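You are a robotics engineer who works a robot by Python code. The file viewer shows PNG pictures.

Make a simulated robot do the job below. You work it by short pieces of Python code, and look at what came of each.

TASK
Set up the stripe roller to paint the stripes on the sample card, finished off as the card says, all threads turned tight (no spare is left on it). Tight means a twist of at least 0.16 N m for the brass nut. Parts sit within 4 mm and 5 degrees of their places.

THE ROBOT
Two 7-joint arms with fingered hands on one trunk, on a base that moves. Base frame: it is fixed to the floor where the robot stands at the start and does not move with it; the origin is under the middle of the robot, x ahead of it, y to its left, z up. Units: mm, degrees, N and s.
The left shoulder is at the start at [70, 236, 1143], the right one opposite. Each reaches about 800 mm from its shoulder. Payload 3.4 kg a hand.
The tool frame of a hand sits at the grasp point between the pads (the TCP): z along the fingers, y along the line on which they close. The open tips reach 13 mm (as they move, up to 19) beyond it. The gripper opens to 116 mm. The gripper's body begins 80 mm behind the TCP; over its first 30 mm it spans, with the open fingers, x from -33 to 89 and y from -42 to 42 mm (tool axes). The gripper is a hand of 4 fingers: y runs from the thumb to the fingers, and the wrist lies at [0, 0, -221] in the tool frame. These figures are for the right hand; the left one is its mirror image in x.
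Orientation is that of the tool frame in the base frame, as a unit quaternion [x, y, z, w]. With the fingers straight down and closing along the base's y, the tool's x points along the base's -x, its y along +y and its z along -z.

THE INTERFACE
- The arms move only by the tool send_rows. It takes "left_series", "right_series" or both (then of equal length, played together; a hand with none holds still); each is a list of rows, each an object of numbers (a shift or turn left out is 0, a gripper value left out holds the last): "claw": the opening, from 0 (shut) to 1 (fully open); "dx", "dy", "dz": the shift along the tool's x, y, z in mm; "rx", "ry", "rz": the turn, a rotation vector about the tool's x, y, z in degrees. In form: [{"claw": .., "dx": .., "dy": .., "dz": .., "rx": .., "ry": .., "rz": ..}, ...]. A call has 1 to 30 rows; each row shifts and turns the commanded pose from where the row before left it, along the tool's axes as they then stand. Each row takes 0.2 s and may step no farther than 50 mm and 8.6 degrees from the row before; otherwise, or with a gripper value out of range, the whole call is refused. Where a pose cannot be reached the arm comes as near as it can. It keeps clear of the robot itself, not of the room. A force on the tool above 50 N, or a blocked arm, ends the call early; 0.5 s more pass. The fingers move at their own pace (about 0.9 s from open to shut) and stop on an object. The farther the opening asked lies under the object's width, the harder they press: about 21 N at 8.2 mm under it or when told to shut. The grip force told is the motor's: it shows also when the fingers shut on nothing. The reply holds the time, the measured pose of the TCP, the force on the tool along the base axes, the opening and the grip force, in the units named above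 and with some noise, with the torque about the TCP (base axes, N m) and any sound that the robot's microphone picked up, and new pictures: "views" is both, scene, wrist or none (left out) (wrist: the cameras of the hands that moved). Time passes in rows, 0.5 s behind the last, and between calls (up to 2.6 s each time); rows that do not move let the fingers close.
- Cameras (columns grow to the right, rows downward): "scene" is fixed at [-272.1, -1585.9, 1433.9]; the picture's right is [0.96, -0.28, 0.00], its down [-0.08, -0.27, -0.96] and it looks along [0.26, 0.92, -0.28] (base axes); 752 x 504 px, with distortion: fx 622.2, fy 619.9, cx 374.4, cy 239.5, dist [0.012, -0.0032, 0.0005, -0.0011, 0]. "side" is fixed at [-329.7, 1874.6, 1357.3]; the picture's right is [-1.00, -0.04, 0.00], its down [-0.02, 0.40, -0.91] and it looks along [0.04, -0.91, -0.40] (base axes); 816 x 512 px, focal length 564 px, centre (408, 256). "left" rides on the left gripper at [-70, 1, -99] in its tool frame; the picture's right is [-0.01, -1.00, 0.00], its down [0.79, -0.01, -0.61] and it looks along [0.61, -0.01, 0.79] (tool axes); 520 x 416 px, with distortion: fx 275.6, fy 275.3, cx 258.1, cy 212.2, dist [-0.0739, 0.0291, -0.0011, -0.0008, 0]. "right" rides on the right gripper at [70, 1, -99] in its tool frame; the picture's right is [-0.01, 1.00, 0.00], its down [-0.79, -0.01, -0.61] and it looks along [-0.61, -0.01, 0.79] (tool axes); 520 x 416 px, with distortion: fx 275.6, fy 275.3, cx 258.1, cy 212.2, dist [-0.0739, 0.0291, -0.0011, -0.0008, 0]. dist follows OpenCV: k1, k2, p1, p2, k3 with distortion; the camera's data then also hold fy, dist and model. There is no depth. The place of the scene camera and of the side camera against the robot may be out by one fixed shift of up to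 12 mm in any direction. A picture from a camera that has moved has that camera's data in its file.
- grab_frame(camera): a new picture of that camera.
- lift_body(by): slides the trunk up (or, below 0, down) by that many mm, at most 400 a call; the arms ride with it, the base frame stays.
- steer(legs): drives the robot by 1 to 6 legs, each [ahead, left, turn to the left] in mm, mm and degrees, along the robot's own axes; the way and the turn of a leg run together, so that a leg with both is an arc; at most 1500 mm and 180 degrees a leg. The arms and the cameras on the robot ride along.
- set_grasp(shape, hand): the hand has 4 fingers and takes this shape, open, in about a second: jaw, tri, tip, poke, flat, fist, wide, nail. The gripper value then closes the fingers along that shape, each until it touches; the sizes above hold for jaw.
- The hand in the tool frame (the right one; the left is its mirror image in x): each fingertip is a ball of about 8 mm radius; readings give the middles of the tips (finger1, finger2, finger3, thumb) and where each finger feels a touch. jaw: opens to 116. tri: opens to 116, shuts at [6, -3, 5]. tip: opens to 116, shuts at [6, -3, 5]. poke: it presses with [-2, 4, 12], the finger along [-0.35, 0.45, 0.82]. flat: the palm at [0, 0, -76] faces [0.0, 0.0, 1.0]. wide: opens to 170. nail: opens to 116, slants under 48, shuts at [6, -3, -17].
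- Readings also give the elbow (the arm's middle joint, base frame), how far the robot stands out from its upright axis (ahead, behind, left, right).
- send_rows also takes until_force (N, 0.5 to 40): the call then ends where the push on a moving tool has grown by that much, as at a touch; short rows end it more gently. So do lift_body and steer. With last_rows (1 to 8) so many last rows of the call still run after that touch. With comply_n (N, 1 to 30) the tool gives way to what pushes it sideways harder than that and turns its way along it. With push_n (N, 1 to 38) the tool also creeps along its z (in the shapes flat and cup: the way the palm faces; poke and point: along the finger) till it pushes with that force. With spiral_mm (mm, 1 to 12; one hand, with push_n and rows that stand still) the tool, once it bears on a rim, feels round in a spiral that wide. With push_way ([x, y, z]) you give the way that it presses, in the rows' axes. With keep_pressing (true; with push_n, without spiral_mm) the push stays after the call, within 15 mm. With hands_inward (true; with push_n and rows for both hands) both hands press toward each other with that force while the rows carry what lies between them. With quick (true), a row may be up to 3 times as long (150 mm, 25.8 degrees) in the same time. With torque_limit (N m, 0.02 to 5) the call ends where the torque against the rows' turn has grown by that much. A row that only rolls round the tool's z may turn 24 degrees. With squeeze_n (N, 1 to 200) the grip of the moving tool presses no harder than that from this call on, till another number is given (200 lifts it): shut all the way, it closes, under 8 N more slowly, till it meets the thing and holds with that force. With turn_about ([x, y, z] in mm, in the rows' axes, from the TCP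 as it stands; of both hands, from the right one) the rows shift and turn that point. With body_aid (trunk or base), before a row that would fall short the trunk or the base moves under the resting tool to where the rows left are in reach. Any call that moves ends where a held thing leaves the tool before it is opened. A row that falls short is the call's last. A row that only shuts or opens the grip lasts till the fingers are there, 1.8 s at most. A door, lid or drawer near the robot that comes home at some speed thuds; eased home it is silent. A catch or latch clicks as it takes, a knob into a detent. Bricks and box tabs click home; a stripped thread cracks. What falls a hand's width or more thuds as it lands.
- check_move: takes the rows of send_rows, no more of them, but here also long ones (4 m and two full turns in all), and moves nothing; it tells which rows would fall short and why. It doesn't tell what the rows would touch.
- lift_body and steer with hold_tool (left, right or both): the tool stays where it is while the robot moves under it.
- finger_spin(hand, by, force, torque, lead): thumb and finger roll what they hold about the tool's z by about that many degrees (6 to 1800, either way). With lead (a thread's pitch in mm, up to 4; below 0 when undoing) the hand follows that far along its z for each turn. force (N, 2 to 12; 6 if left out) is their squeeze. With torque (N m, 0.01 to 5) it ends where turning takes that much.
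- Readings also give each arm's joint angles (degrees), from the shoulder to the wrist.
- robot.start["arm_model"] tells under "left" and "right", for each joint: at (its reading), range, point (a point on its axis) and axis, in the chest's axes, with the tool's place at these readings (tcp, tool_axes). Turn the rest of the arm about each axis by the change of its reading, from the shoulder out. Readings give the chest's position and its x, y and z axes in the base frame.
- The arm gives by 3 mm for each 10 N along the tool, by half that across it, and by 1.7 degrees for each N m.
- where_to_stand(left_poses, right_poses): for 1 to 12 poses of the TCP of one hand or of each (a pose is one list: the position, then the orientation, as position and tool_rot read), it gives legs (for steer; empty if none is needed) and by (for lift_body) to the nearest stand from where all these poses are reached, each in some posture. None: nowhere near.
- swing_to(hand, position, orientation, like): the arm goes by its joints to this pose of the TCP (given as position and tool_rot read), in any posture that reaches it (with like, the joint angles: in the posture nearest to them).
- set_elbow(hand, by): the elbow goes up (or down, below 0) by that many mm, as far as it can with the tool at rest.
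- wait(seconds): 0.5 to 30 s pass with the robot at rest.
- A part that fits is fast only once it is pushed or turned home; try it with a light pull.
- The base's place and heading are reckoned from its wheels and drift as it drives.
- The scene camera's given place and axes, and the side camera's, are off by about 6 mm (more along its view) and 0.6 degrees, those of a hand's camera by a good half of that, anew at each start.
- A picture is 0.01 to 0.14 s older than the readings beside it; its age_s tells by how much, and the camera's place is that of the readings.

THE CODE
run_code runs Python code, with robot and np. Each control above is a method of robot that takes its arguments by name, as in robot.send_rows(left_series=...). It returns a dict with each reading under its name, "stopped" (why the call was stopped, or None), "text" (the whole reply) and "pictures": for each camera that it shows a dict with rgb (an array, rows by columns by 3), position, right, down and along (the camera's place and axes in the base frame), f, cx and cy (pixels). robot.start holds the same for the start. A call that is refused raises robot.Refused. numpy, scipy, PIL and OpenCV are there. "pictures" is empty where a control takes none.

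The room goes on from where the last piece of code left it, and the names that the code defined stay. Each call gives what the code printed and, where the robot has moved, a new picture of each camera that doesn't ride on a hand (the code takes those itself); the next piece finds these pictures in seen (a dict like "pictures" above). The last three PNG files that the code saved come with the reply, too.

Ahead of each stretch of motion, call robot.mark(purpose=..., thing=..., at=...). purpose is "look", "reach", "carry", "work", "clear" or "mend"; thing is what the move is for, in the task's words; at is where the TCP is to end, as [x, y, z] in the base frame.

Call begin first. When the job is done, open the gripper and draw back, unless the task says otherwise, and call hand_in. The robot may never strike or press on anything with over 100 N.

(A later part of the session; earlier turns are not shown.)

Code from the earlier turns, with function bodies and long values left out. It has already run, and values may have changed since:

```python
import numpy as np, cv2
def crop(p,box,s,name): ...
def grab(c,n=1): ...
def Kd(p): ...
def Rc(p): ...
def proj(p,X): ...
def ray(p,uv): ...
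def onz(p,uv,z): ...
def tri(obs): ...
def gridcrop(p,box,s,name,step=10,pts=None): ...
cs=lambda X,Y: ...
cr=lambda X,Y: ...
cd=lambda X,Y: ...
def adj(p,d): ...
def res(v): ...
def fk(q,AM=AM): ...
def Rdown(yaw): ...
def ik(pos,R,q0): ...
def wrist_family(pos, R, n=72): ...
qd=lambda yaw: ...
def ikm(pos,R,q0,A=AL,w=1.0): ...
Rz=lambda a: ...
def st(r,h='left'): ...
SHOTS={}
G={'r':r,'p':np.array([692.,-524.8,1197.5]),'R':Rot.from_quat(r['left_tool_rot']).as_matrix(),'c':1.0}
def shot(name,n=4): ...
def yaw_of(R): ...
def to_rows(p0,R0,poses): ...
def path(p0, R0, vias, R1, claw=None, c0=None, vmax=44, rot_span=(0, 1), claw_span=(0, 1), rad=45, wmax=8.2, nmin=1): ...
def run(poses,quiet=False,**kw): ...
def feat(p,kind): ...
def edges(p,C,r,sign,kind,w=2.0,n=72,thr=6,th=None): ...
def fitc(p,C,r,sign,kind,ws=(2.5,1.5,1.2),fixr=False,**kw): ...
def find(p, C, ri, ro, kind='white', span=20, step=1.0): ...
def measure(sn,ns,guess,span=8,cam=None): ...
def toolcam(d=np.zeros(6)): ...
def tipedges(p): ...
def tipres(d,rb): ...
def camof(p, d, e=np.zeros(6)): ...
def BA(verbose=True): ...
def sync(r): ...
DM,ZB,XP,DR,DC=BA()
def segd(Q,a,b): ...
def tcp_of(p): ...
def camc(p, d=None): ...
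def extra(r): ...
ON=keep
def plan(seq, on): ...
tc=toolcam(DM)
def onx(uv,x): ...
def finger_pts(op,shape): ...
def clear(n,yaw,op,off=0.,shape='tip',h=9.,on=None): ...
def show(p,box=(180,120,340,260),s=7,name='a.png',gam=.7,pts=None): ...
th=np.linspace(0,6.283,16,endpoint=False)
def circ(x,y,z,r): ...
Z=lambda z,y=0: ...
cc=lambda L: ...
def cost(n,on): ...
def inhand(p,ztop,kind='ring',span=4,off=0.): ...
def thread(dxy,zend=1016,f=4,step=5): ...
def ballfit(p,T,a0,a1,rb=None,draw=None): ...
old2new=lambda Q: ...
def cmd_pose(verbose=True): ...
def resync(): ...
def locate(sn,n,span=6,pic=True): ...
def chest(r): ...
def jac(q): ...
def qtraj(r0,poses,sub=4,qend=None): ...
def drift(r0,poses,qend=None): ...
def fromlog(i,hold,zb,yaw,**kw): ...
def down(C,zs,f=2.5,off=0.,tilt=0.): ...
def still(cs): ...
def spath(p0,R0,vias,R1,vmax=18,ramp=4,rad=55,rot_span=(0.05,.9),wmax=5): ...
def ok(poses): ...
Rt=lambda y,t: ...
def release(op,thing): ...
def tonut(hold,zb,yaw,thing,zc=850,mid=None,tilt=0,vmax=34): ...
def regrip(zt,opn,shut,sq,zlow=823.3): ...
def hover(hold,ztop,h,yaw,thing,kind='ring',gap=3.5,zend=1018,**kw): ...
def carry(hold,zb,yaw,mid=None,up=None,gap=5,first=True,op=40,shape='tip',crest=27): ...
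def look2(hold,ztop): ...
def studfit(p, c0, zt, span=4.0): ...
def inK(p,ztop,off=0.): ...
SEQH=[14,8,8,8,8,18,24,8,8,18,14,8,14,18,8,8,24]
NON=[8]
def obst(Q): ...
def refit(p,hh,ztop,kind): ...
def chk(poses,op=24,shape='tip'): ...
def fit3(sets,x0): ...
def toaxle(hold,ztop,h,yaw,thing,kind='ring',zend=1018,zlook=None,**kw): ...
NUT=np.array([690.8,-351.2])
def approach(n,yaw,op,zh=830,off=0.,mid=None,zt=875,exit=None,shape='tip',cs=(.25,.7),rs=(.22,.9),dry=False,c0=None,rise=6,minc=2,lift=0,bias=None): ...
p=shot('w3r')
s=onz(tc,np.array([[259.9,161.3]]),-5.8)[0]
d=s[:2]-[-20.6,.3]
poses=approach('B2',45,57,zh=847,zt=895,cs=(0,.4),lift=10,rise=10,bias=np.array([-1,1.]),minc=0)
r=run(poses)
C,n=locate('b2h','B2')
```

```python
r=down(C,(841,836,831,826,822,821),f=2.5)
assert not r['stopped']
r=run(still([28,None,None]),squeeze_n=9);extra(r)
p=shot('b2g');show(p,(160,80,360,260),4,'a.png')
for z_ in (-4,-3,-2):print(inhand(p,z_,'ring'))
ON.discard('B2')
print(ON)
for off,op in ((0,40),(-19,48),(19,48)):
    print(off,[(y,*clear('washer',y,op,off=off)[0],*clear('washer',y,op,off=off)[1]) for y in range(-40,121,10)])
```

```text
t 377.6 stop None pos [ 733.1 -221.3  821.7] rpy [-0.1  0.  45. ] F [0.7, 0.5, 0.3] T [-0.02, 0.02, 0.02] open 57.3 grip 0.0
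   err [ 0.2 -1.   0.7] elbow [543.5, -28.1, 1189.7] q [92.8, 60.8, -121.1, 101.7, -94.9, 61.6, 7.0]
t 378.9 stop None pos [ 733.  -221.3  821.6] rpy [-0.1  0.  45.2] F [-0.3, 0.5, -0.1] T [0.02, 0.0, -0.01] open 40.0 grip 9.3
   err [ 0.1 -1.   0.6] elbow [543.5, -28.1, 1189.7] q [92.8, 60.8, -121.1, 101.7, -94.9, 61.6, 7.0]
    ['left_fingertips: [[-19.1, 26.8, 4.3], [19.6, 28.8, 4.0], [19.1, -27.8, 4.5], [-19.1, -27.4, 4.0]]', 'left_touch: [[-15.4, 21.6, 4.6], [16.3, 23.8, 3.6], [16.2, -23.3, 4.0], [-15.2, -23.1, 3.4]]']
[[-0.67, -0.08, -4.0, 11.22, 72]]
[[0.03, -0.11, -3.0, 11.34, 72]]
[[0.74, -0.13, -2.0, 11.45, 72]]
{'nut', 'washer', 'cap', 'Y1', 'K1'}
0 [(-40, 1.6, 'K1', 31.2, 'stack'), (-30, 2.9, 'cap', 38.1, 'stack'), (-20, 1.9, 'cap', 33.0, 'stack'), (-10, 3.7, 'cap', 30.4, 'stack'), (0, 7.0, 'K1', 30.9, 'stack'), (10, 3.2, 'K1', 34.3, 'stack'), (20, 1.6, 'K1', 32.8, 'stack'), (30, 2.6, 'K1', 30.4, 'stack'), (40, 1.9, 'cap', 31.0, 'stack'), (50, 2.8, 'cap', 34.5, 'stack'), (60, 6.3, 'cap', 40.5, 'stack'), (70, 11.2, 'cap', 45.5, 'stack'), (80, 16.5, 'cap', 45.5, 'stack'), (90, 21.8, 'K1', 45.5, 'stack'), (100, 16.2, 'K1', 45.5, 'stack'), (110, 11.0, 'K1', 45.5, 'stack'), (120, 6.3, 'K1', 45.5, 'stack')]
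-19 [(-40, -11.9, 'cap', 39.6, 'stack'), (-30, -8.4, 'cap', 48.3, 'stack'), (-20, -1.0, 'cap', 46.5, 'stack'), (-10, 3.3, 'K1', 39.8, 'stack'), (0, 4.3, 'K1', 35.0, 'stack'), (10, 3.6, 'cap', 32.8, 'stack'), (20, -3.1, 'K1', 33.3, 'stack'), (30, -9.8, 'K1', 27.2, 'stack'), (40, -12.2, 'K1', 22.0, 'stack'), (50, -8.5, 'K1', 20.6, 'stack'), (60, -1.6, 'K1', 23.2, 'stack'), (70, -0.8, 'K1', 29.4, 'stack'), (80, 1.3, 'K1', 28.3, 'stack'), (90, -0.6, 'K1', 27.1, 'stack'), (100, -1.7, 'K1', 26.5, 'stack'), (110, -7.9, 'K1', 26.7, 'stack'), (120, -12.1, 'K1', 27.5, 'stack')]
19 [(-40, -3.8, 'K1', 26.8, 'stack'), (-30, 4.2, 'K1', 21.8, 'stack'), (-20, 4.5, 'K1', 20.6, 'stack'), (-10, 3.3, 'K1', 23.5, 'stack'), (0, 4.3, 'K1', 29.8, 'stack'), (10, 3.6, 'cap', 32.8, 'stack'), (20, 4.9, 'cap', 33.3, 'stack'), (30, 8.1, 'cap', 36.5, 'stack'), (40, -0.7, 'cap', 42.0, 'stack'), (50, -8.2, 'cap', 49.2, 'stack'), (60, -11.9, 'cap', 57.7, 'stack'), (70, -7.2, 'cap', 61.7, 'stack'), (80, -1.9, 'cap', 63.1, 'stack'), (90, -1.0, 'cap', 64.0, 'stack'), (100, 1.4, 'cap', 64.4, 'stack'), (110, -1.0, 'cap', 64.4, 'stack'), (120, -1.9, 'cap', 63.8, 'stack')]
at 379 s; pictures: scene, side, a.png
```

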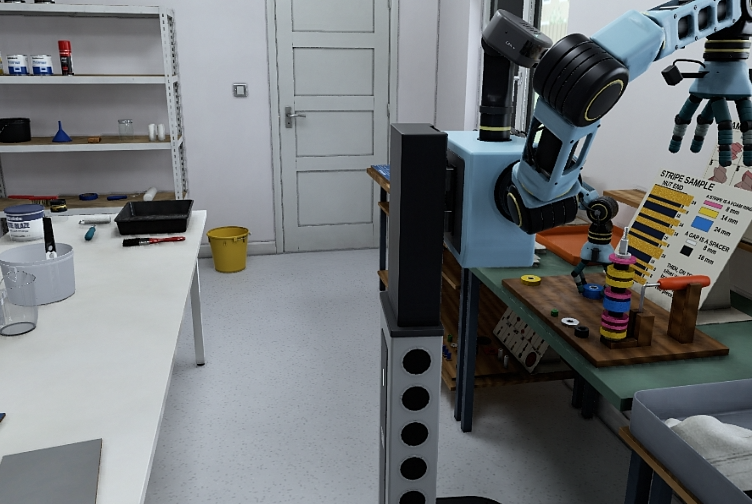

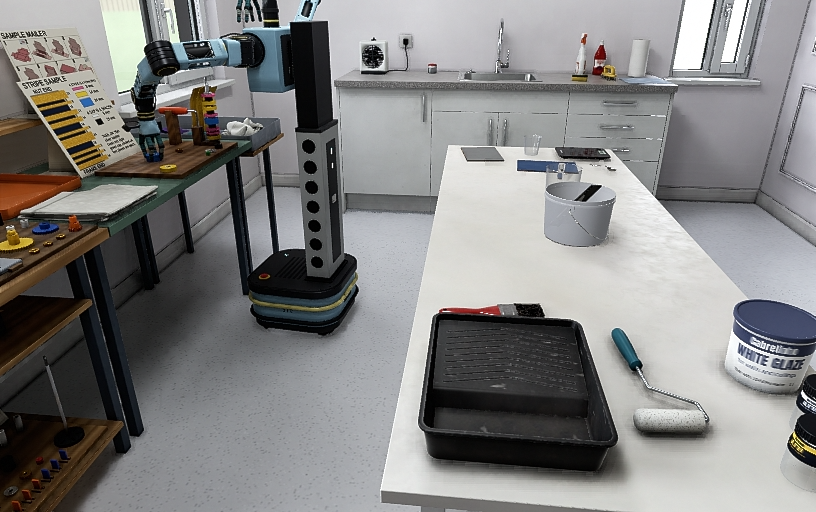

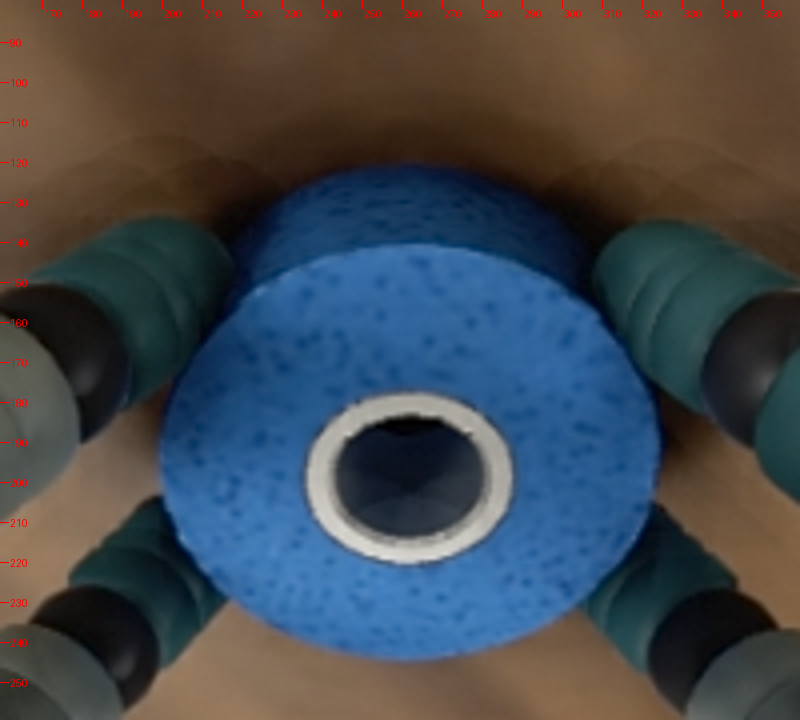

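```python
d=toaxle((0,-.1),-3,24,60,'blue foam ring',zend=1041)
```

```text
(32, 'axle') 14 [[627.0, -433.0, 1126.0], [608.0, -471.0, 1125.0], [597.0, -493.0, 1114.0], [596.0, -496.0, 1104.0]]
t 382.9 stop None pos [ 595.9 -495.4 1105.3] rpy [ 0.2  0.  59.8] F [-0.2, 0.0, -0.7] T [-0.01, -0.03, 0.01] open 39.8 grip 8.5
   err [-0.2  0.2  0.8] elbow [581.7, -186.3, 1335.1] q [122.4, 22.0, -97.1, 107.9, -59.7, 86.4, 63.0]
    ['left_fingertips: [[-19.8, 26.0, 4.7], [19.7, 28.0, 3.5], [19.1, -27.8, 4.5], [-19.1, -27.4, 4.0]]', 'left_touch: [[-15.4, 21.6, 3.9], [15.9, 22.9, 3.8], [15.9, -23.3, 3.3], [-14.5, -22.8, 3.9]]']
held [0.08, -0.4, -3.0, 11.39, 72]
t 384.8 stop None pos [ 594.9 -496.3 1077.4] rpy [ 0.2  0.  59.8] F [0.1, -0.1, -0.7] T [-0.02, 0.03, -0.02] open 39.9 grip 9.2
   err [-1.  -1.   2.4] elbow [590.5, -190.2, 1324.9] q [120.0, 21.9, -99.5, 110.3, -63.0, 83.0, 64.3]
    ['left_fingertips: [[-19.8, 26.0, 4.7], [19.7, 28.0, 3.5], [18.8, -28.0, 3.8], [-19.1, -27.4, 4.0]]', 'left_touch: [[-15.9, 21.0, 3.8], [16.6, 22.4, 3.6], [16.2, -22.6, 4.2], [-14.9, -23.5, 3.7]]']
pred [[262.5 199.6]] zt -2.5
held [0.26, -0.68, -3.0, 11.39, 72] stud (array([ 0.08, -0.1 , -0.82]), 143, np.float64(6.4)) correct [-0.18  0.58]
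at 385 s; pictures: scene, side, b.png, a.png
```

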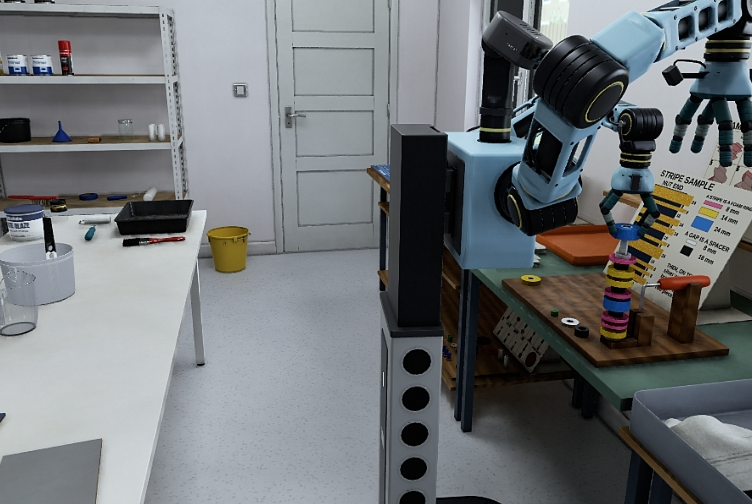

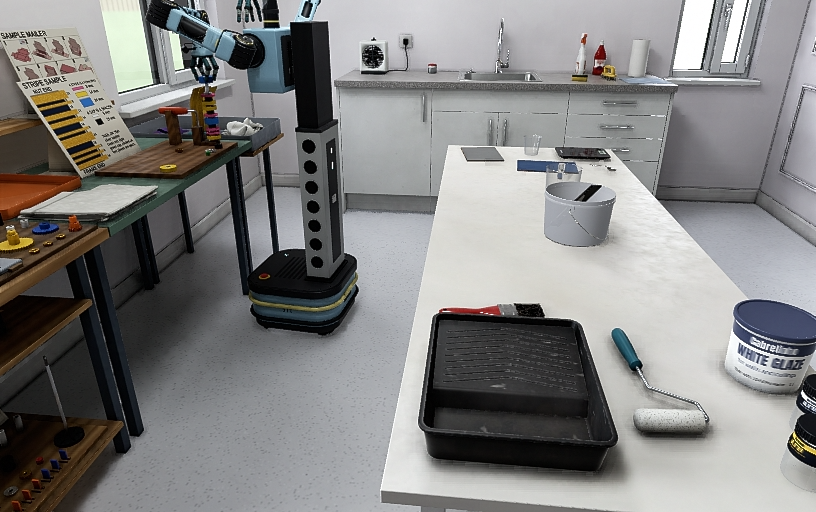

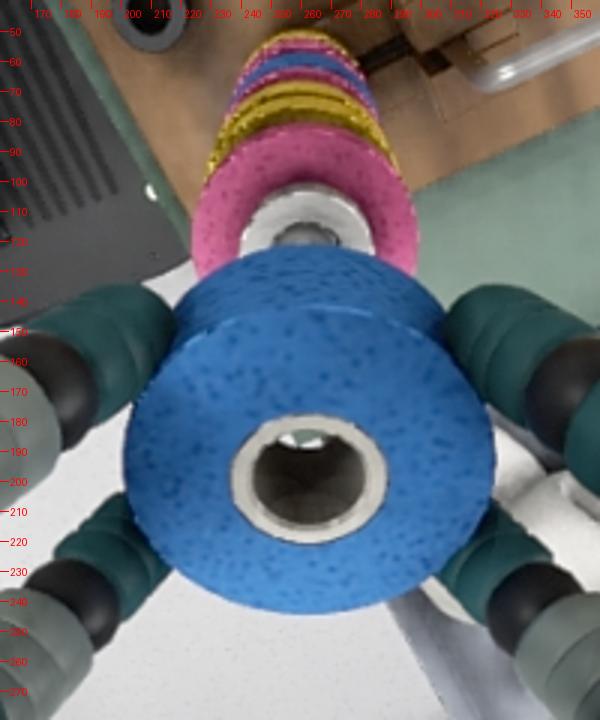

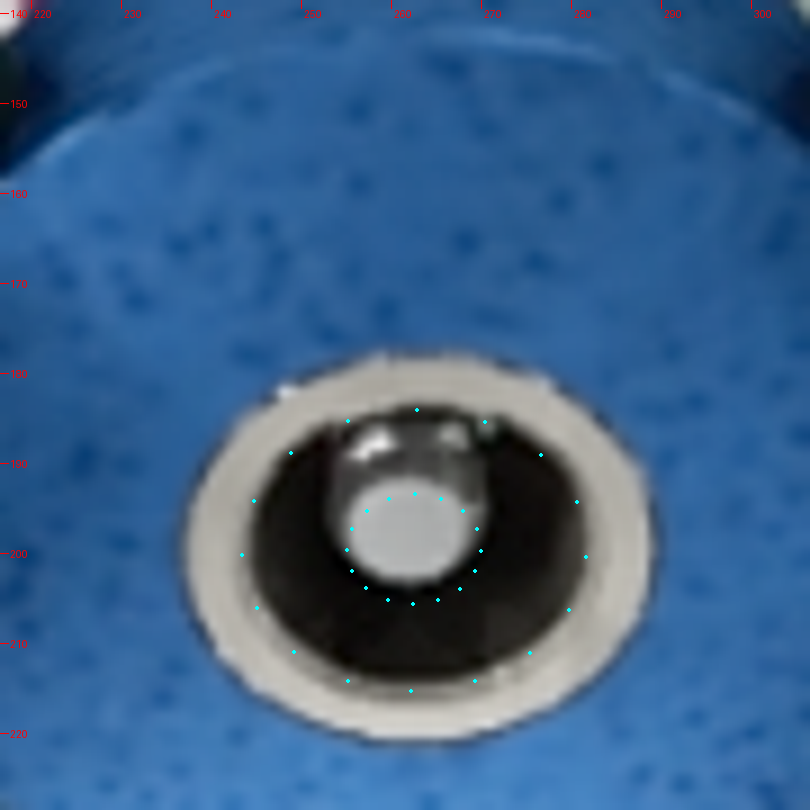

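```python
T=(G['p']+G['R']@[-.2,.5,0])[:2]
r=run([(np.array([*T,z]),G['R'],None) for z in (1071,1066,1061,1056,1051,1047,1044,1042,1040.5,1039,1037.5)],until_force=3);extra(r)
if r['stopped']:resync()
p=shot('b2s');show(p,(200,140,330,270),7,'a.png')
q=grab('scene',4);gridcrop(q,(585,205,665,350),7,'b.png')
```

```text
t 387.6 stop None pos [ 594.5 -494.2 1038.8] rpy [ 0.2  0.  59.8] F [-0.7, -0.2, 1.3] T [-0.06, -0.02, 0.01] open 39.6 grip 9.4
   err [-1.1  0.7  1.3] elbow [595.9, -192.4, 1312.9] q [117.9, 21.7, -103.6, 112.9, -66.8, 78.1, 65.6]
    ['left_fingertips: [[-19.8, 26.0, 4.7], [19.7, 28.0, 3.5], [18.8, -28.0, 3.8], [-19.1, -27.4, 4.0]]', 'left_touch: [[-16.1, 20.7, 4.0], [15.8, 22.2, 4.6], [16.3, -23.2, 4.2], [-14.9, -23.2, 3.9]]']
at 388 s; pictures: scene, side, a.png, b.png
```

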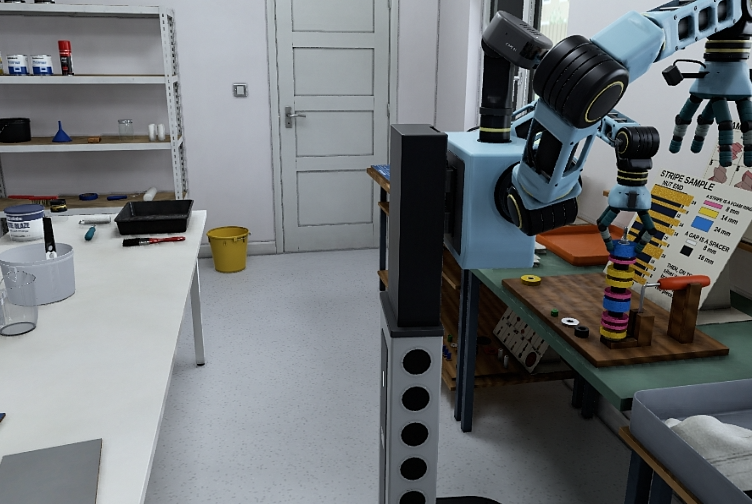

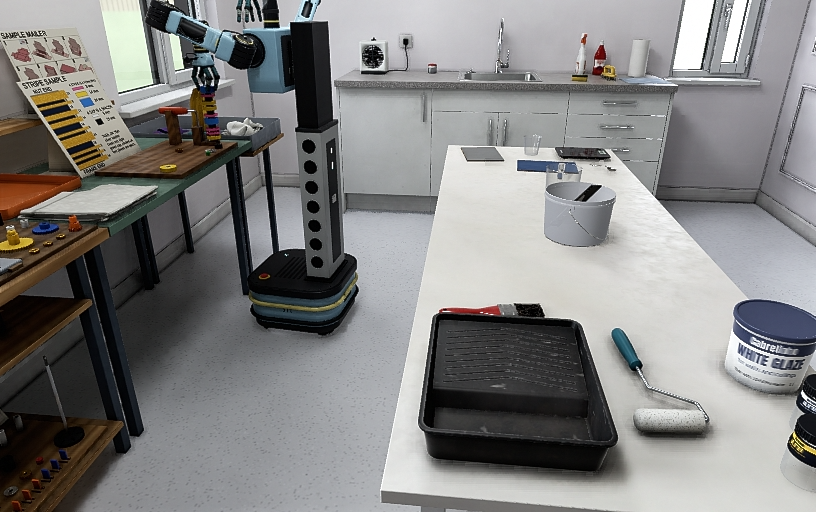

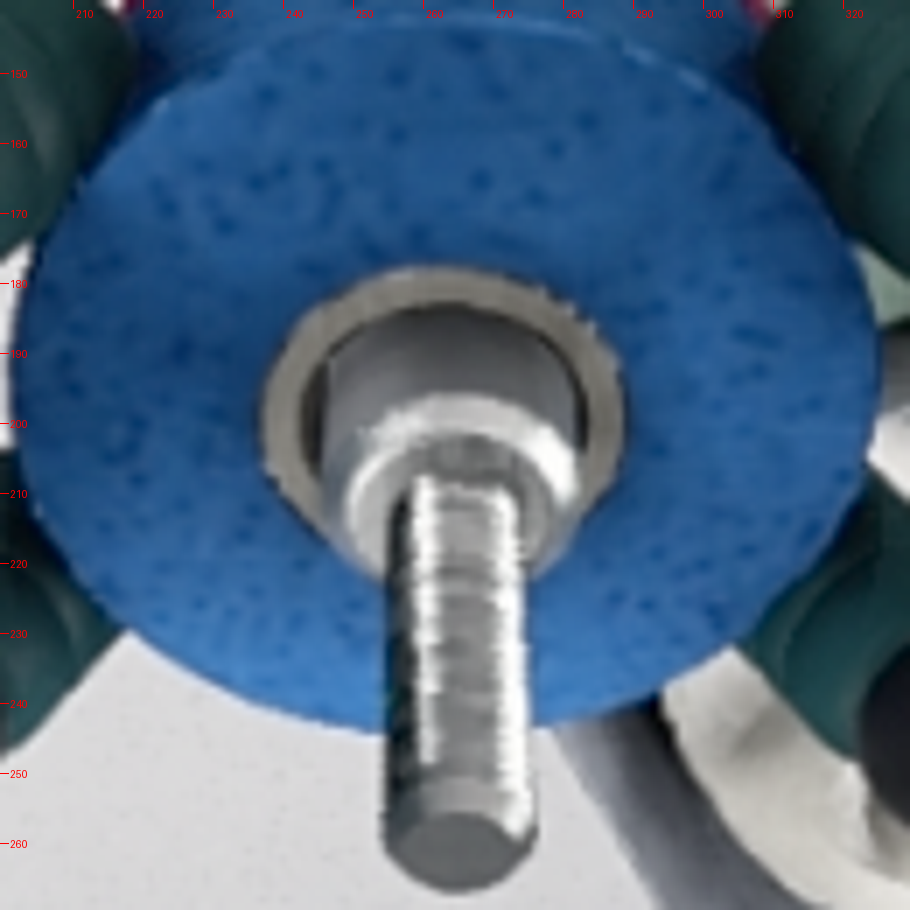

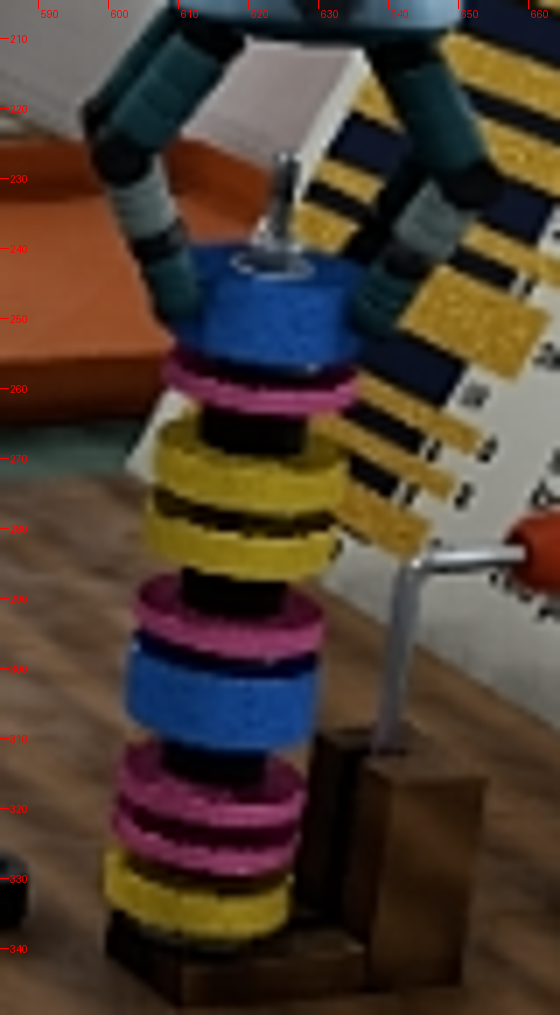

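```python
r=release(58,'blue foam ring');NON[0]=17
assert not any(r.get('left_touch') or [])
SEQH[0]-=2
p0=G['p'].copy();R0=G['R'];R1=Rdown(85);T=XP['washer'][:2]+[-1,.5]
f=[(p0+[0,0,9],R0,None),(p0+[0,0,24],R0,None)]
out=-R0[:,0]*[1,1,0]
poses=f+path(f[-1][0],R0,[f[-1][0]+out*45+[0,0,14],f[-1][0]+out*115+[0,0,4],[600,-368,940],[*T,885],[*T,832]],R1,claw=40/116,c0=G['c'],rot_span=(.3,.85),claw_span=(.35,.8),rad=40)
ok(poses);print([q.round().tolist() for q,_,_ in poses]);print(chk(poses,58))
```

```text
['left_fingertips: [[-19.2, 36.6, 3.9], [19.4, 37.2, 5.3], [19.2, -36.9, 4.7], [-19.3, -36.8, 5.0]]']
[[596.0, -495.0, 1046.0], [596.0, -495.0, 1062.0], [604.0, -480.0, 1066.0], [623.0, -447.0, 1072.0], [643.0, -409.0, 1064.0], [638.0, -387.0, 1029.0], [621.0, -379.0, 990.0], [604.0, -371.0, 950.0], [584.0, -369.0, 912.0], [570.0, -370.0, 870.0], [568.0, -370.0, 842.0], [568.0, -370.0, 832.0]]
[(5, 'pile'), (11, 'pile'), (12, 'pile'), (26, 'pile'), (52, 'pile'), (64, 'pile'), (58, 'pile'), (52, 'pile'), (56, 'pile'), (58, 'pile'), (51, 'pile'), (49, 'pile')]
at 389 s; pictures: scene, side, b.png
```

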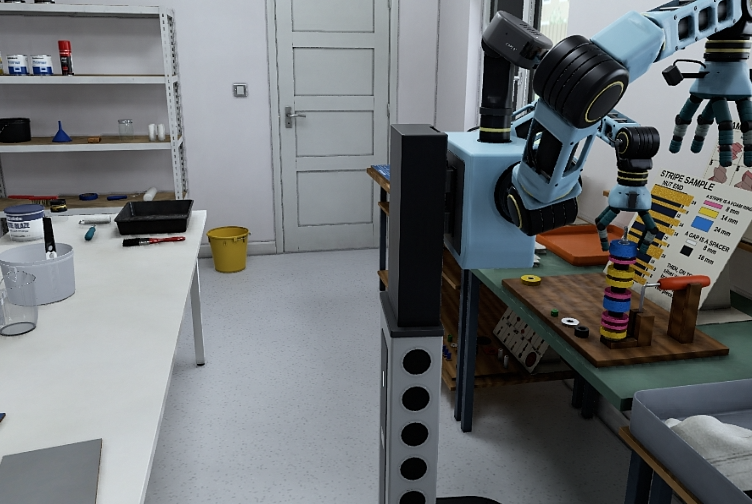

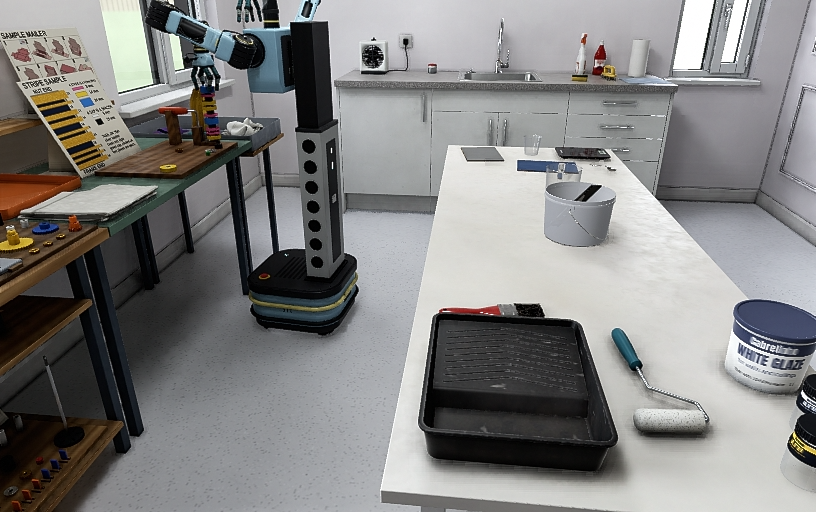

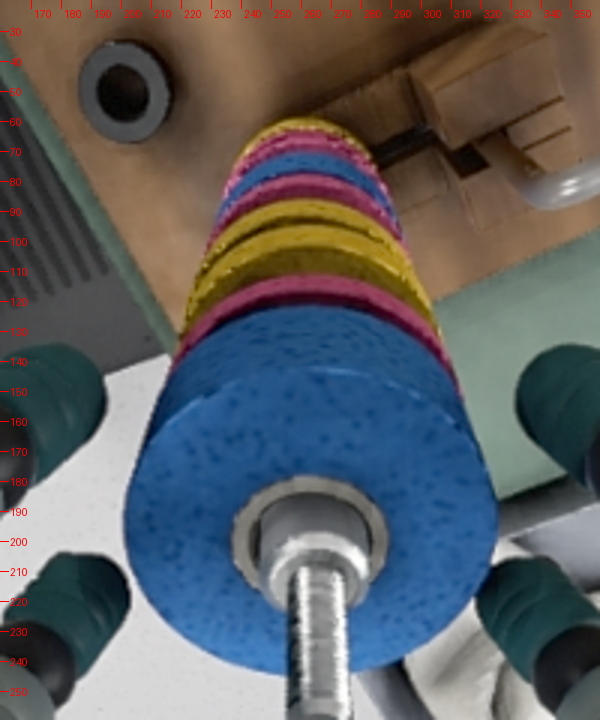

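```python
robot.mark(purpose='reach',thing='silver washer',at=[*map(float,T),813])
r=run(poses);extra(r)
C,n=locate('wah','washer')
p=SHOTS['wah'];show(p,(200,110,330,230),7,'b.png')
```

```text
t 392.4 stop None pos [ 566.6 -367.9  831.9] rpy [ 0.2 -0.1 84.9] F [0.7, 0.3, 0.6] T [0.0, -0.03, 0.01] open 40.6 grip 0.2
   err [-1.4  2.1 -0.1] elbow [597.8, -108.1, 1207.9] q [97.7, 40.0, -128.4, 130.5, -108.4, 61.1, 98.0]
    ['left_fingertips: [[-19.0, 27.8, 5.3], [19.0, 28.0, 3.8], [19.0, -27.0, 2.8], [-19.6, -27.0, 3.4]]']
washer seen [ 567.8 -372.4  807.8] 8.48 65 20.56 72 shift [-1.2 -2. ] in tool [ 2.5 -0.1 24.2]
at 392 s; pictures: scene, side, a.png, b.png
```

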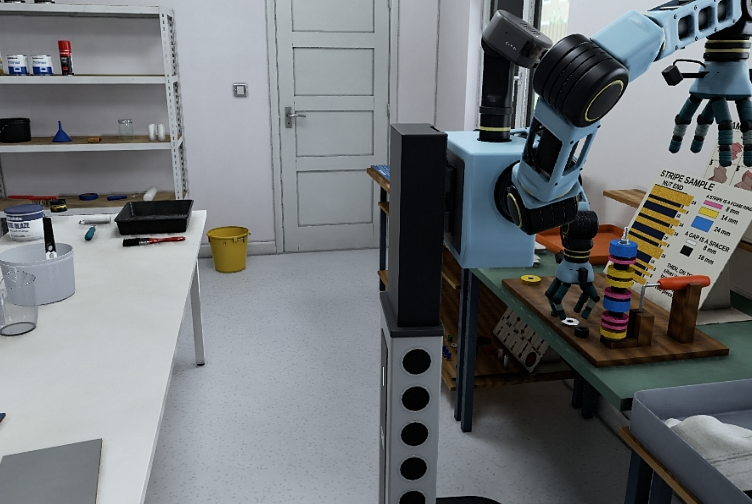

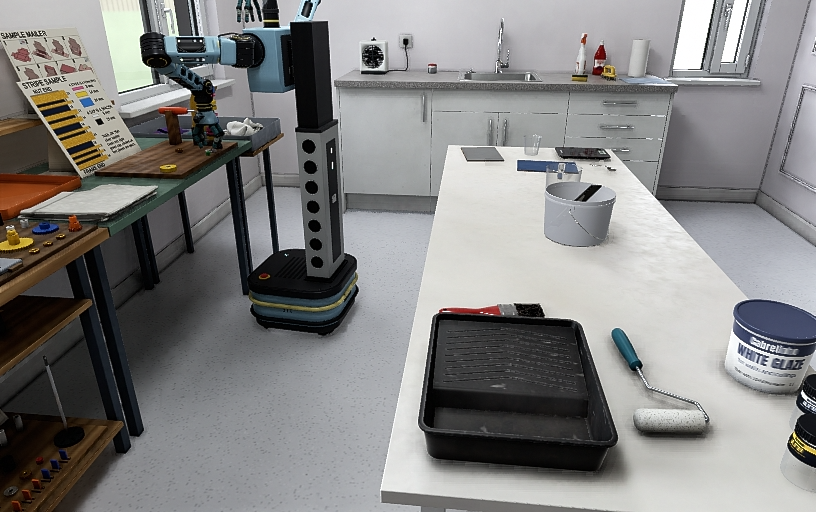

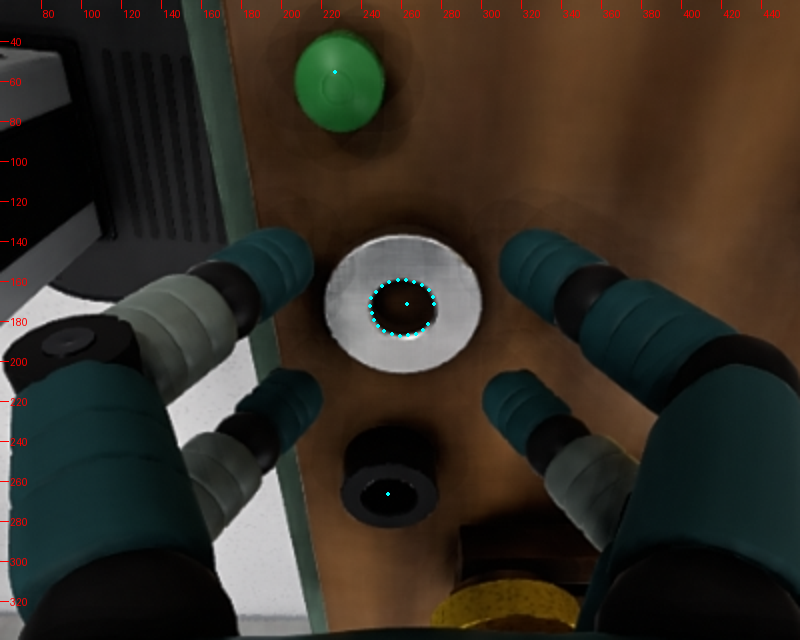

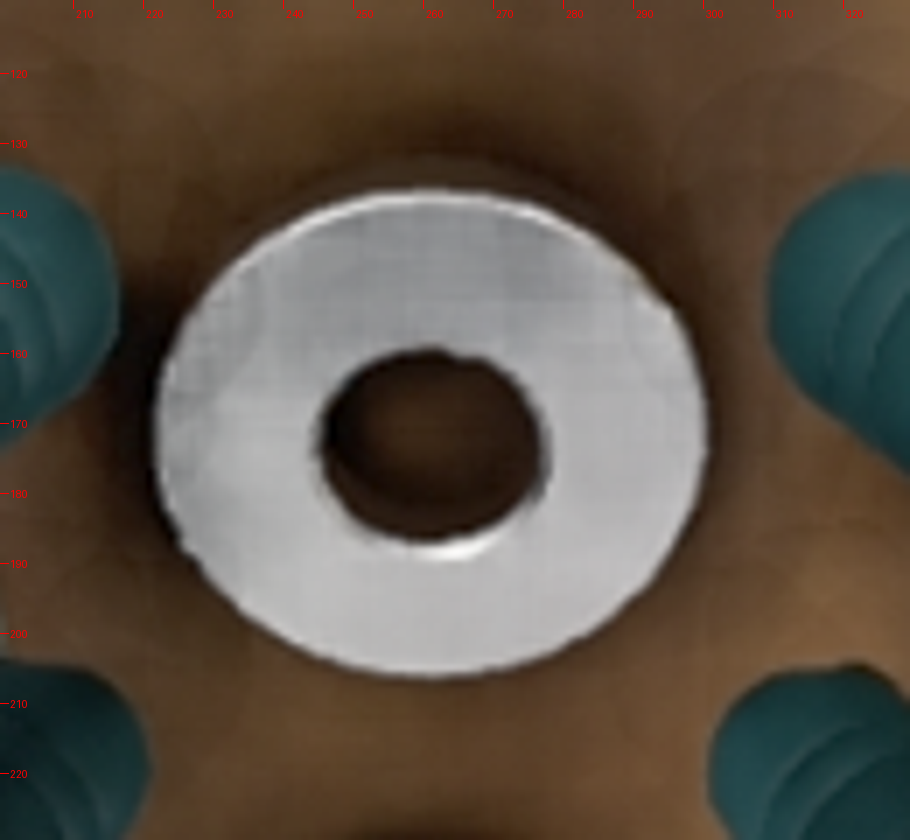

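```python
def inW(p,ztop):
    c=camc(p);C=p['cp']+p['cR']@[0,0,ztop];C=find(c,C,8.5,20,span=4)
    fs=[fitc(c,C,8.45,1,'white',ws=(2,1.5,1.),thr=3),fitc(c,C,20.5,-1,'white',ws=(2,1.5,1.),thr=3)]
    return [(p['cR'].T@(f['C']-p['cp'])).round(2).tolist()+[round(float(f['r']),2),f['n']] for f in fs if f]
C[1]+=1
r=down(C,(826,821,817,814,812.5,811,809.5,808),f=2.5);extra(r)
assert G['p'][2]<815.5
p=shot('wad');h=inW(p,5.7);print(h)
assert abs(h[0][0])<2.5
r=run(still([None]*2+[10]*4),squeeze_n=5,push_n=3);extra(r);resync()
p=shot('wag');show(p,(180,110,340,270),5,'a.png')
for z_ in (5,6):print(inW(p,z_))
```

```text
t 394.3 stop stopped in row 7 (left hand): the force on the tool changed by as much as was asked; the commanded pose now lies on the row's line, as far along as the tool got pos [ 567.8 -371.7  813.7] rpy [ 0.2 -0.1 84.9] F [0.9, 0.8, 1.9] T [0.02, -0.04, 0.02] open 40.6 grip 0.1
   err [ 0.2 -0.3  5.7] elbow [599.4, -109.1, 1187.0] q [92.5, 39.6, -126.4, 128.1, -111.6, 62.0, 98.0]
cmd [ 567.28 -370.89  813.81] [6.00e-02 1.30e-01 8.49e+01] rms 0.15 was [ 567.6 -371.4  808. ]
    ['left_fingertips: [[-19.0, 27.8, 5.3], [19.0, 28.0, 3.8], [19.0, -27.0, 2.8], [-17.9, -28.8, 4.0]]', 'left_touch: [[-17.4, 29.7, 14.1], -, [20.4, -31.6, 12.2], [-22.1, -30.9, 14.1]]']
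[[-1.59, 1.01, 5.7, 8.44, 65], [-1.2, 0.98, 5.7, 20.52, 72]]
t 396.1 stop None pos [ 567.6 -371.3  813.4] rpy [ 0.2 -0.1 84.9] F [0.2, 1.0, 2.1] T [0.02, -0.01, -0.01] open 24.4 grip 4.2
   err [ 0.3 -0.4 -0.4] elbow [603.1, -111.0, 1186.7] q [92.4, 39.7, -126.5, 128.1, -111.7, 62.0, 97.9]
    ['left_fingertips: [[-17.8, 19.2, 4.7], [18.7, 18.0, 3.9], [19.2, -19.2, 4.0], [-18.8, -18.3, 4.0]]', 'left_touch: [[-16.1, 14.9, 6.5], [14.6, 14.1, 4.7], [15.3, -15.2, 8.4], [-14.2, -14.3, 5.4]]']
cmd [ 567.43 -370.6   811.55] [ 7.000e-02 -4.000e-02  8.501e+01] rms 0.19 was [ 567.3 -370.9  813.8]
[[-1.62, -0.23, 5.0, 8.39, 61], [-1.31, -0.2, 5.0, 20.4, 48]]
[[-0.98, -0.26, 6.0, 8.47, 61], [-0.67, -0.23, 6.0, 20.59, 48]]
at 396 s; pictures: scene, side, a.png
```

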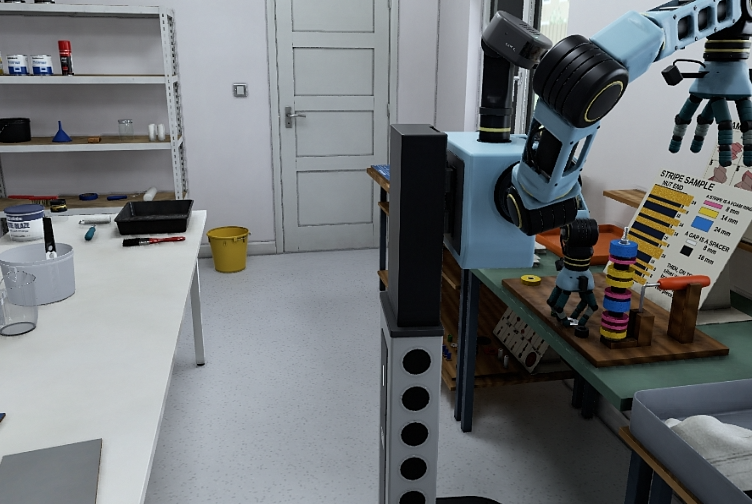

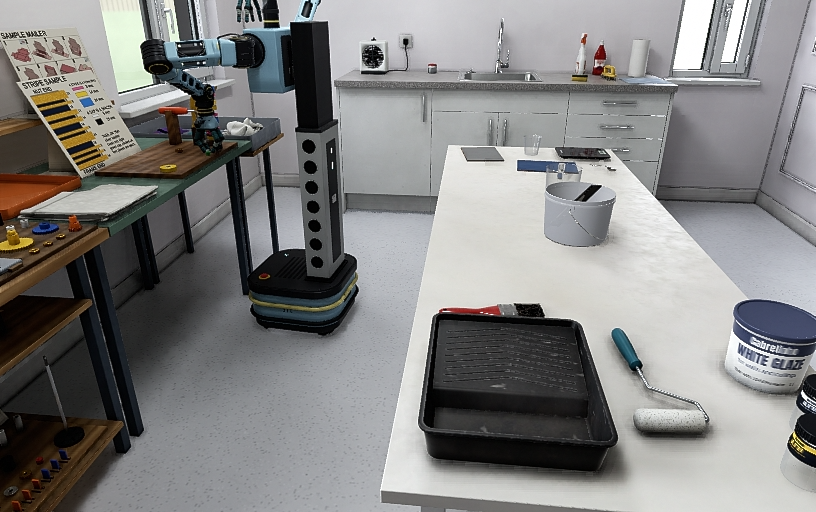

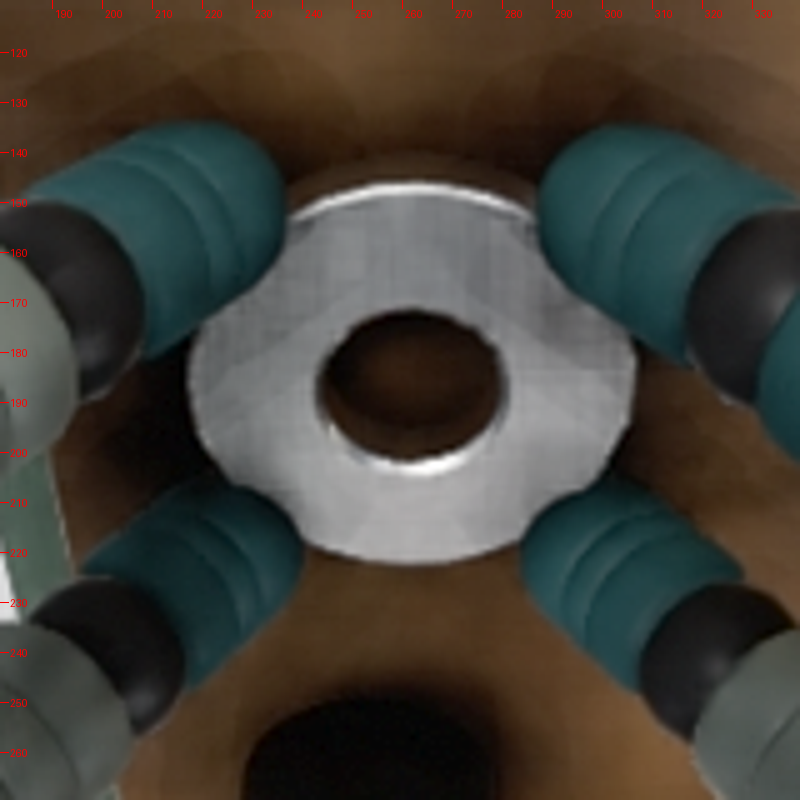

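```python
R=Rdown(80);hold=np.array([-1.,-.2,13.8]);T=NUT-(R@hold)[:2];zt=813.7-(R@hold)[2];p0=G['p'].copy()
robot.mark(purpose='carry',thing='silver washer',at=[*map(float,T),float(zt)])
f=[(p0+[0,0,5],G['R'],None),(p0+[0,0,11],G['R'],None)]
poses=f+path(f[-1][0],G['R'],[[p0[0]+15,p0[1]+2,829],[*(T+[-45,-7]),838],[*T,837],[*T,zt+4]],R,rot_span=(.1,.85),rad=22,vmax=28)
ok(poses);print([q.round().tolist() for q,_,_ in poses],zt,min(chk(poses)))
r=run(poses);extra(r)
if r['stopped']:resync()
p=shot('wan');show(p,(180,110,340,270),5,'a.png',pts=proj(camc(p),np.c_[NUT[0]+4.9*np.cos(th),NUT[1]+4.9*np.sin(th),813.7+0*th]))
for z_ in (6,7,8):print(z_,inW(p,z_))
```

```text
[[567.0, -371.0, 817.0], [567.0, -371.0, 823.0], [577.0, -369.0, 826.0], [598.0, -366.0, 831.0], [622.0, -363.0, 835.0], [647.0, -359.0, 837.0], [671.0, -355.0, 837.0], [687.0, -353.0, 835.0], [690.0, -352.0, 832.0]] 827.5 (48, 'pile')
t 398.4 stop None pos [ 690.  -351.2  831.2] rpy [-0.2  0.1 80.1] F [0.2, 0.1, -0.3] T [-0.02, -0.02, -0.03] open 24.4 grip 5.3
   err [-0.4  1.  -0.3] elbow [597.1, -100.7, 1201.9] q [94.9, 42.0, -122.1, 107.9, -96.0, 61.3, 66.5]
    ['left_fingertips: [[-17.8, 19.2, 4.7], [18.7, 18.0, 3.9], [19.2, -19.2, 4.0], [-18.8, -18.3, 4.0]]', 'left_touch: [[-15.2, 14.0, 5.8], [15.0, 14.5, 6.4], [15.5, -14.5, 5.6], [-15.2, -12.8, 5.3]]']
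6 [[-1.32, -0.28, 6.0, 8.43, 67], [-0.97, -0.2, 6.0, 20.51, 44]]
7 [[-0.68, -0.3, 7.0, 8.51, 66], [-0.32, -0.22, 7.0, 20.7, 44]]
8 [[-0.04, -0.33, 8.0, 8.59, 66], [0.32, -0.25, 8.0, 20.89, 44]]
at 398 s; pictures: scene, side, a.png
```

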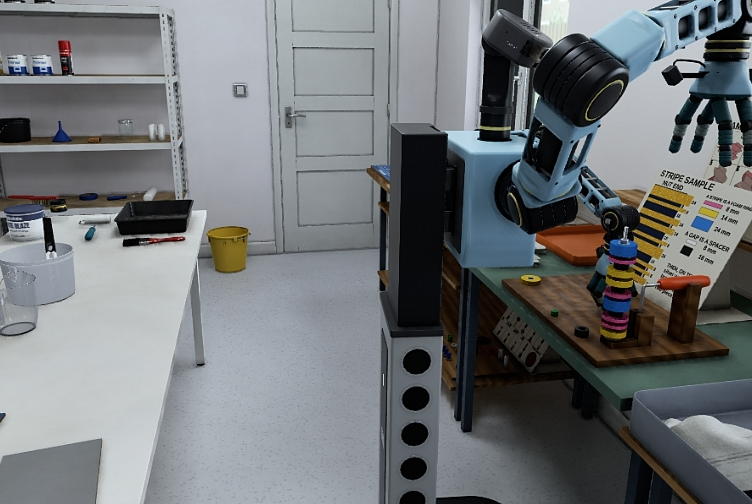

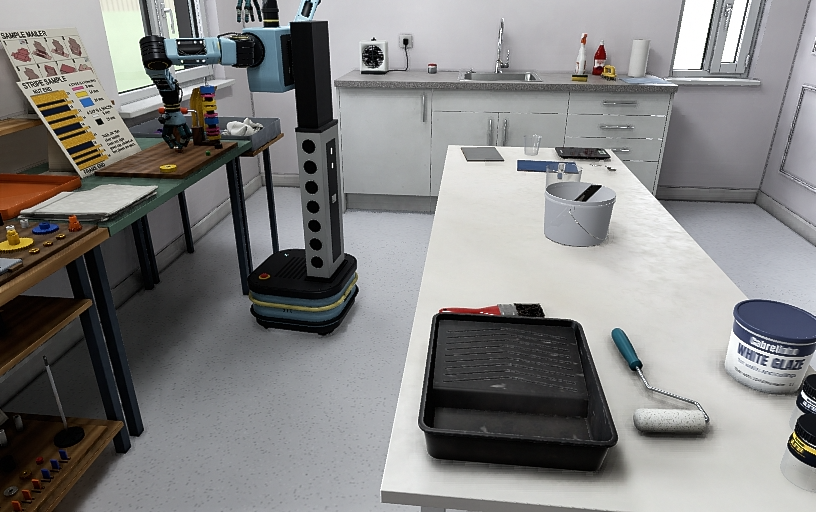

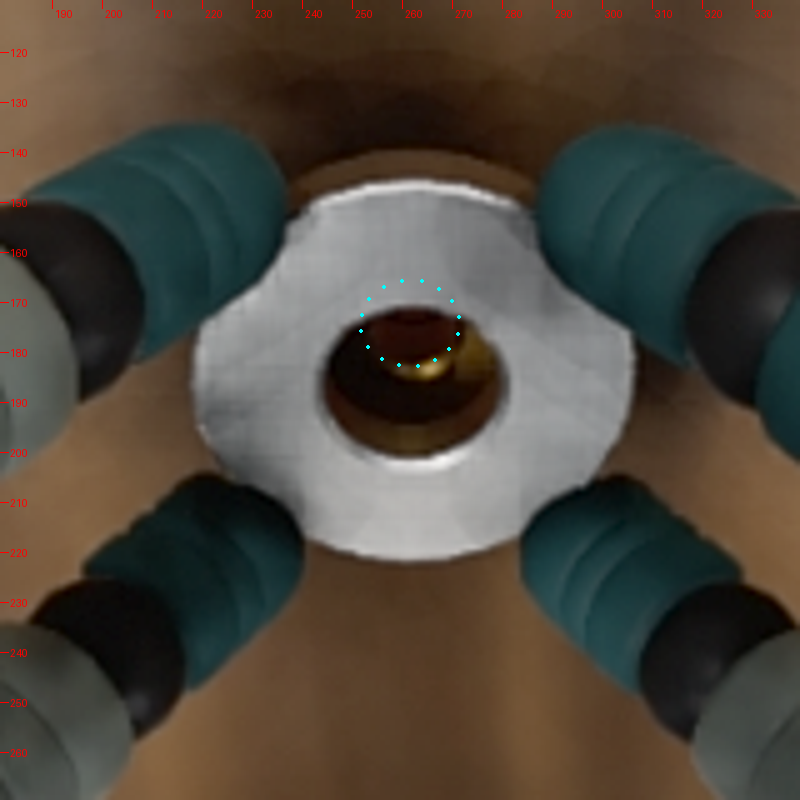

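```python
r=regrip(827.8,35,10,9,824.3)
p=shot('war');show(p,(180,110,340,270),5,'a.png')
for z_ in (1,2,3):print(z_,inW(p,z_))
ON.discard('washer')
```

```text
t 400.0 stop stopped in row 4 (left hand): the force on the tool changed by as much as was asked; the commanded pose now lies on the row's line, as far along as the tool got pos [ 689.9 -354.3  827.6] rpy [-0.2  0.1 80.2] F [0.1, 0.7, 0.2] T [-0.04, -0.05, 0.0] open 24.5 grip 5.2
cmd [ 690.43 -352.45  827.97] [-2.000e-02  1.700e-01  7.991e+01] rms 0.17 was [ 690.4 -352.2  826.3]
t 402.6 stop None pos [ 690.8 -353.6  823.1] rpy [-0.3  0.1 80.2] F [0.4, -0.3, 0.1] T [0.03, 0.04, 0.0] open 26.0 grip 9.6
   err [ 0.4 -1.1 -1.2] elbow [596.3, -102.2, 1196.0] q [93.8, 41.5, -122.3, 106.9, -96.7, 60.5, 66.5]
    ['left_fingertips: [[-18.8, 18.5, 3.9], [19.1, 18.2, 2.8], [19.2, -19.2, 4.0], [-18.7, -18.2, 3.0]]', 'left_touch: [[-15.3, 12.6, 3.4], [15.0, 14.5, 2.5], [15.4, -14.3, 3.7], [-15.8, -12.7, 2.9]]']
1 [[-1.2, -0.3, 1.0, 8.38, 70], [-0.87, -0.37, 1.0, 20.43, 51]]
2 [[-0.52, -0.33, 2.0, 8.46, 70], [-0.2, -0.4, 2.0, 20.63, 51]]
3 [[0.15, -0.35, 3.0, 8.54, 71], [0.48, -0.42, 3.0, 20.83, 51]]
at 403 s; pictures: scene, side, a.png
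```

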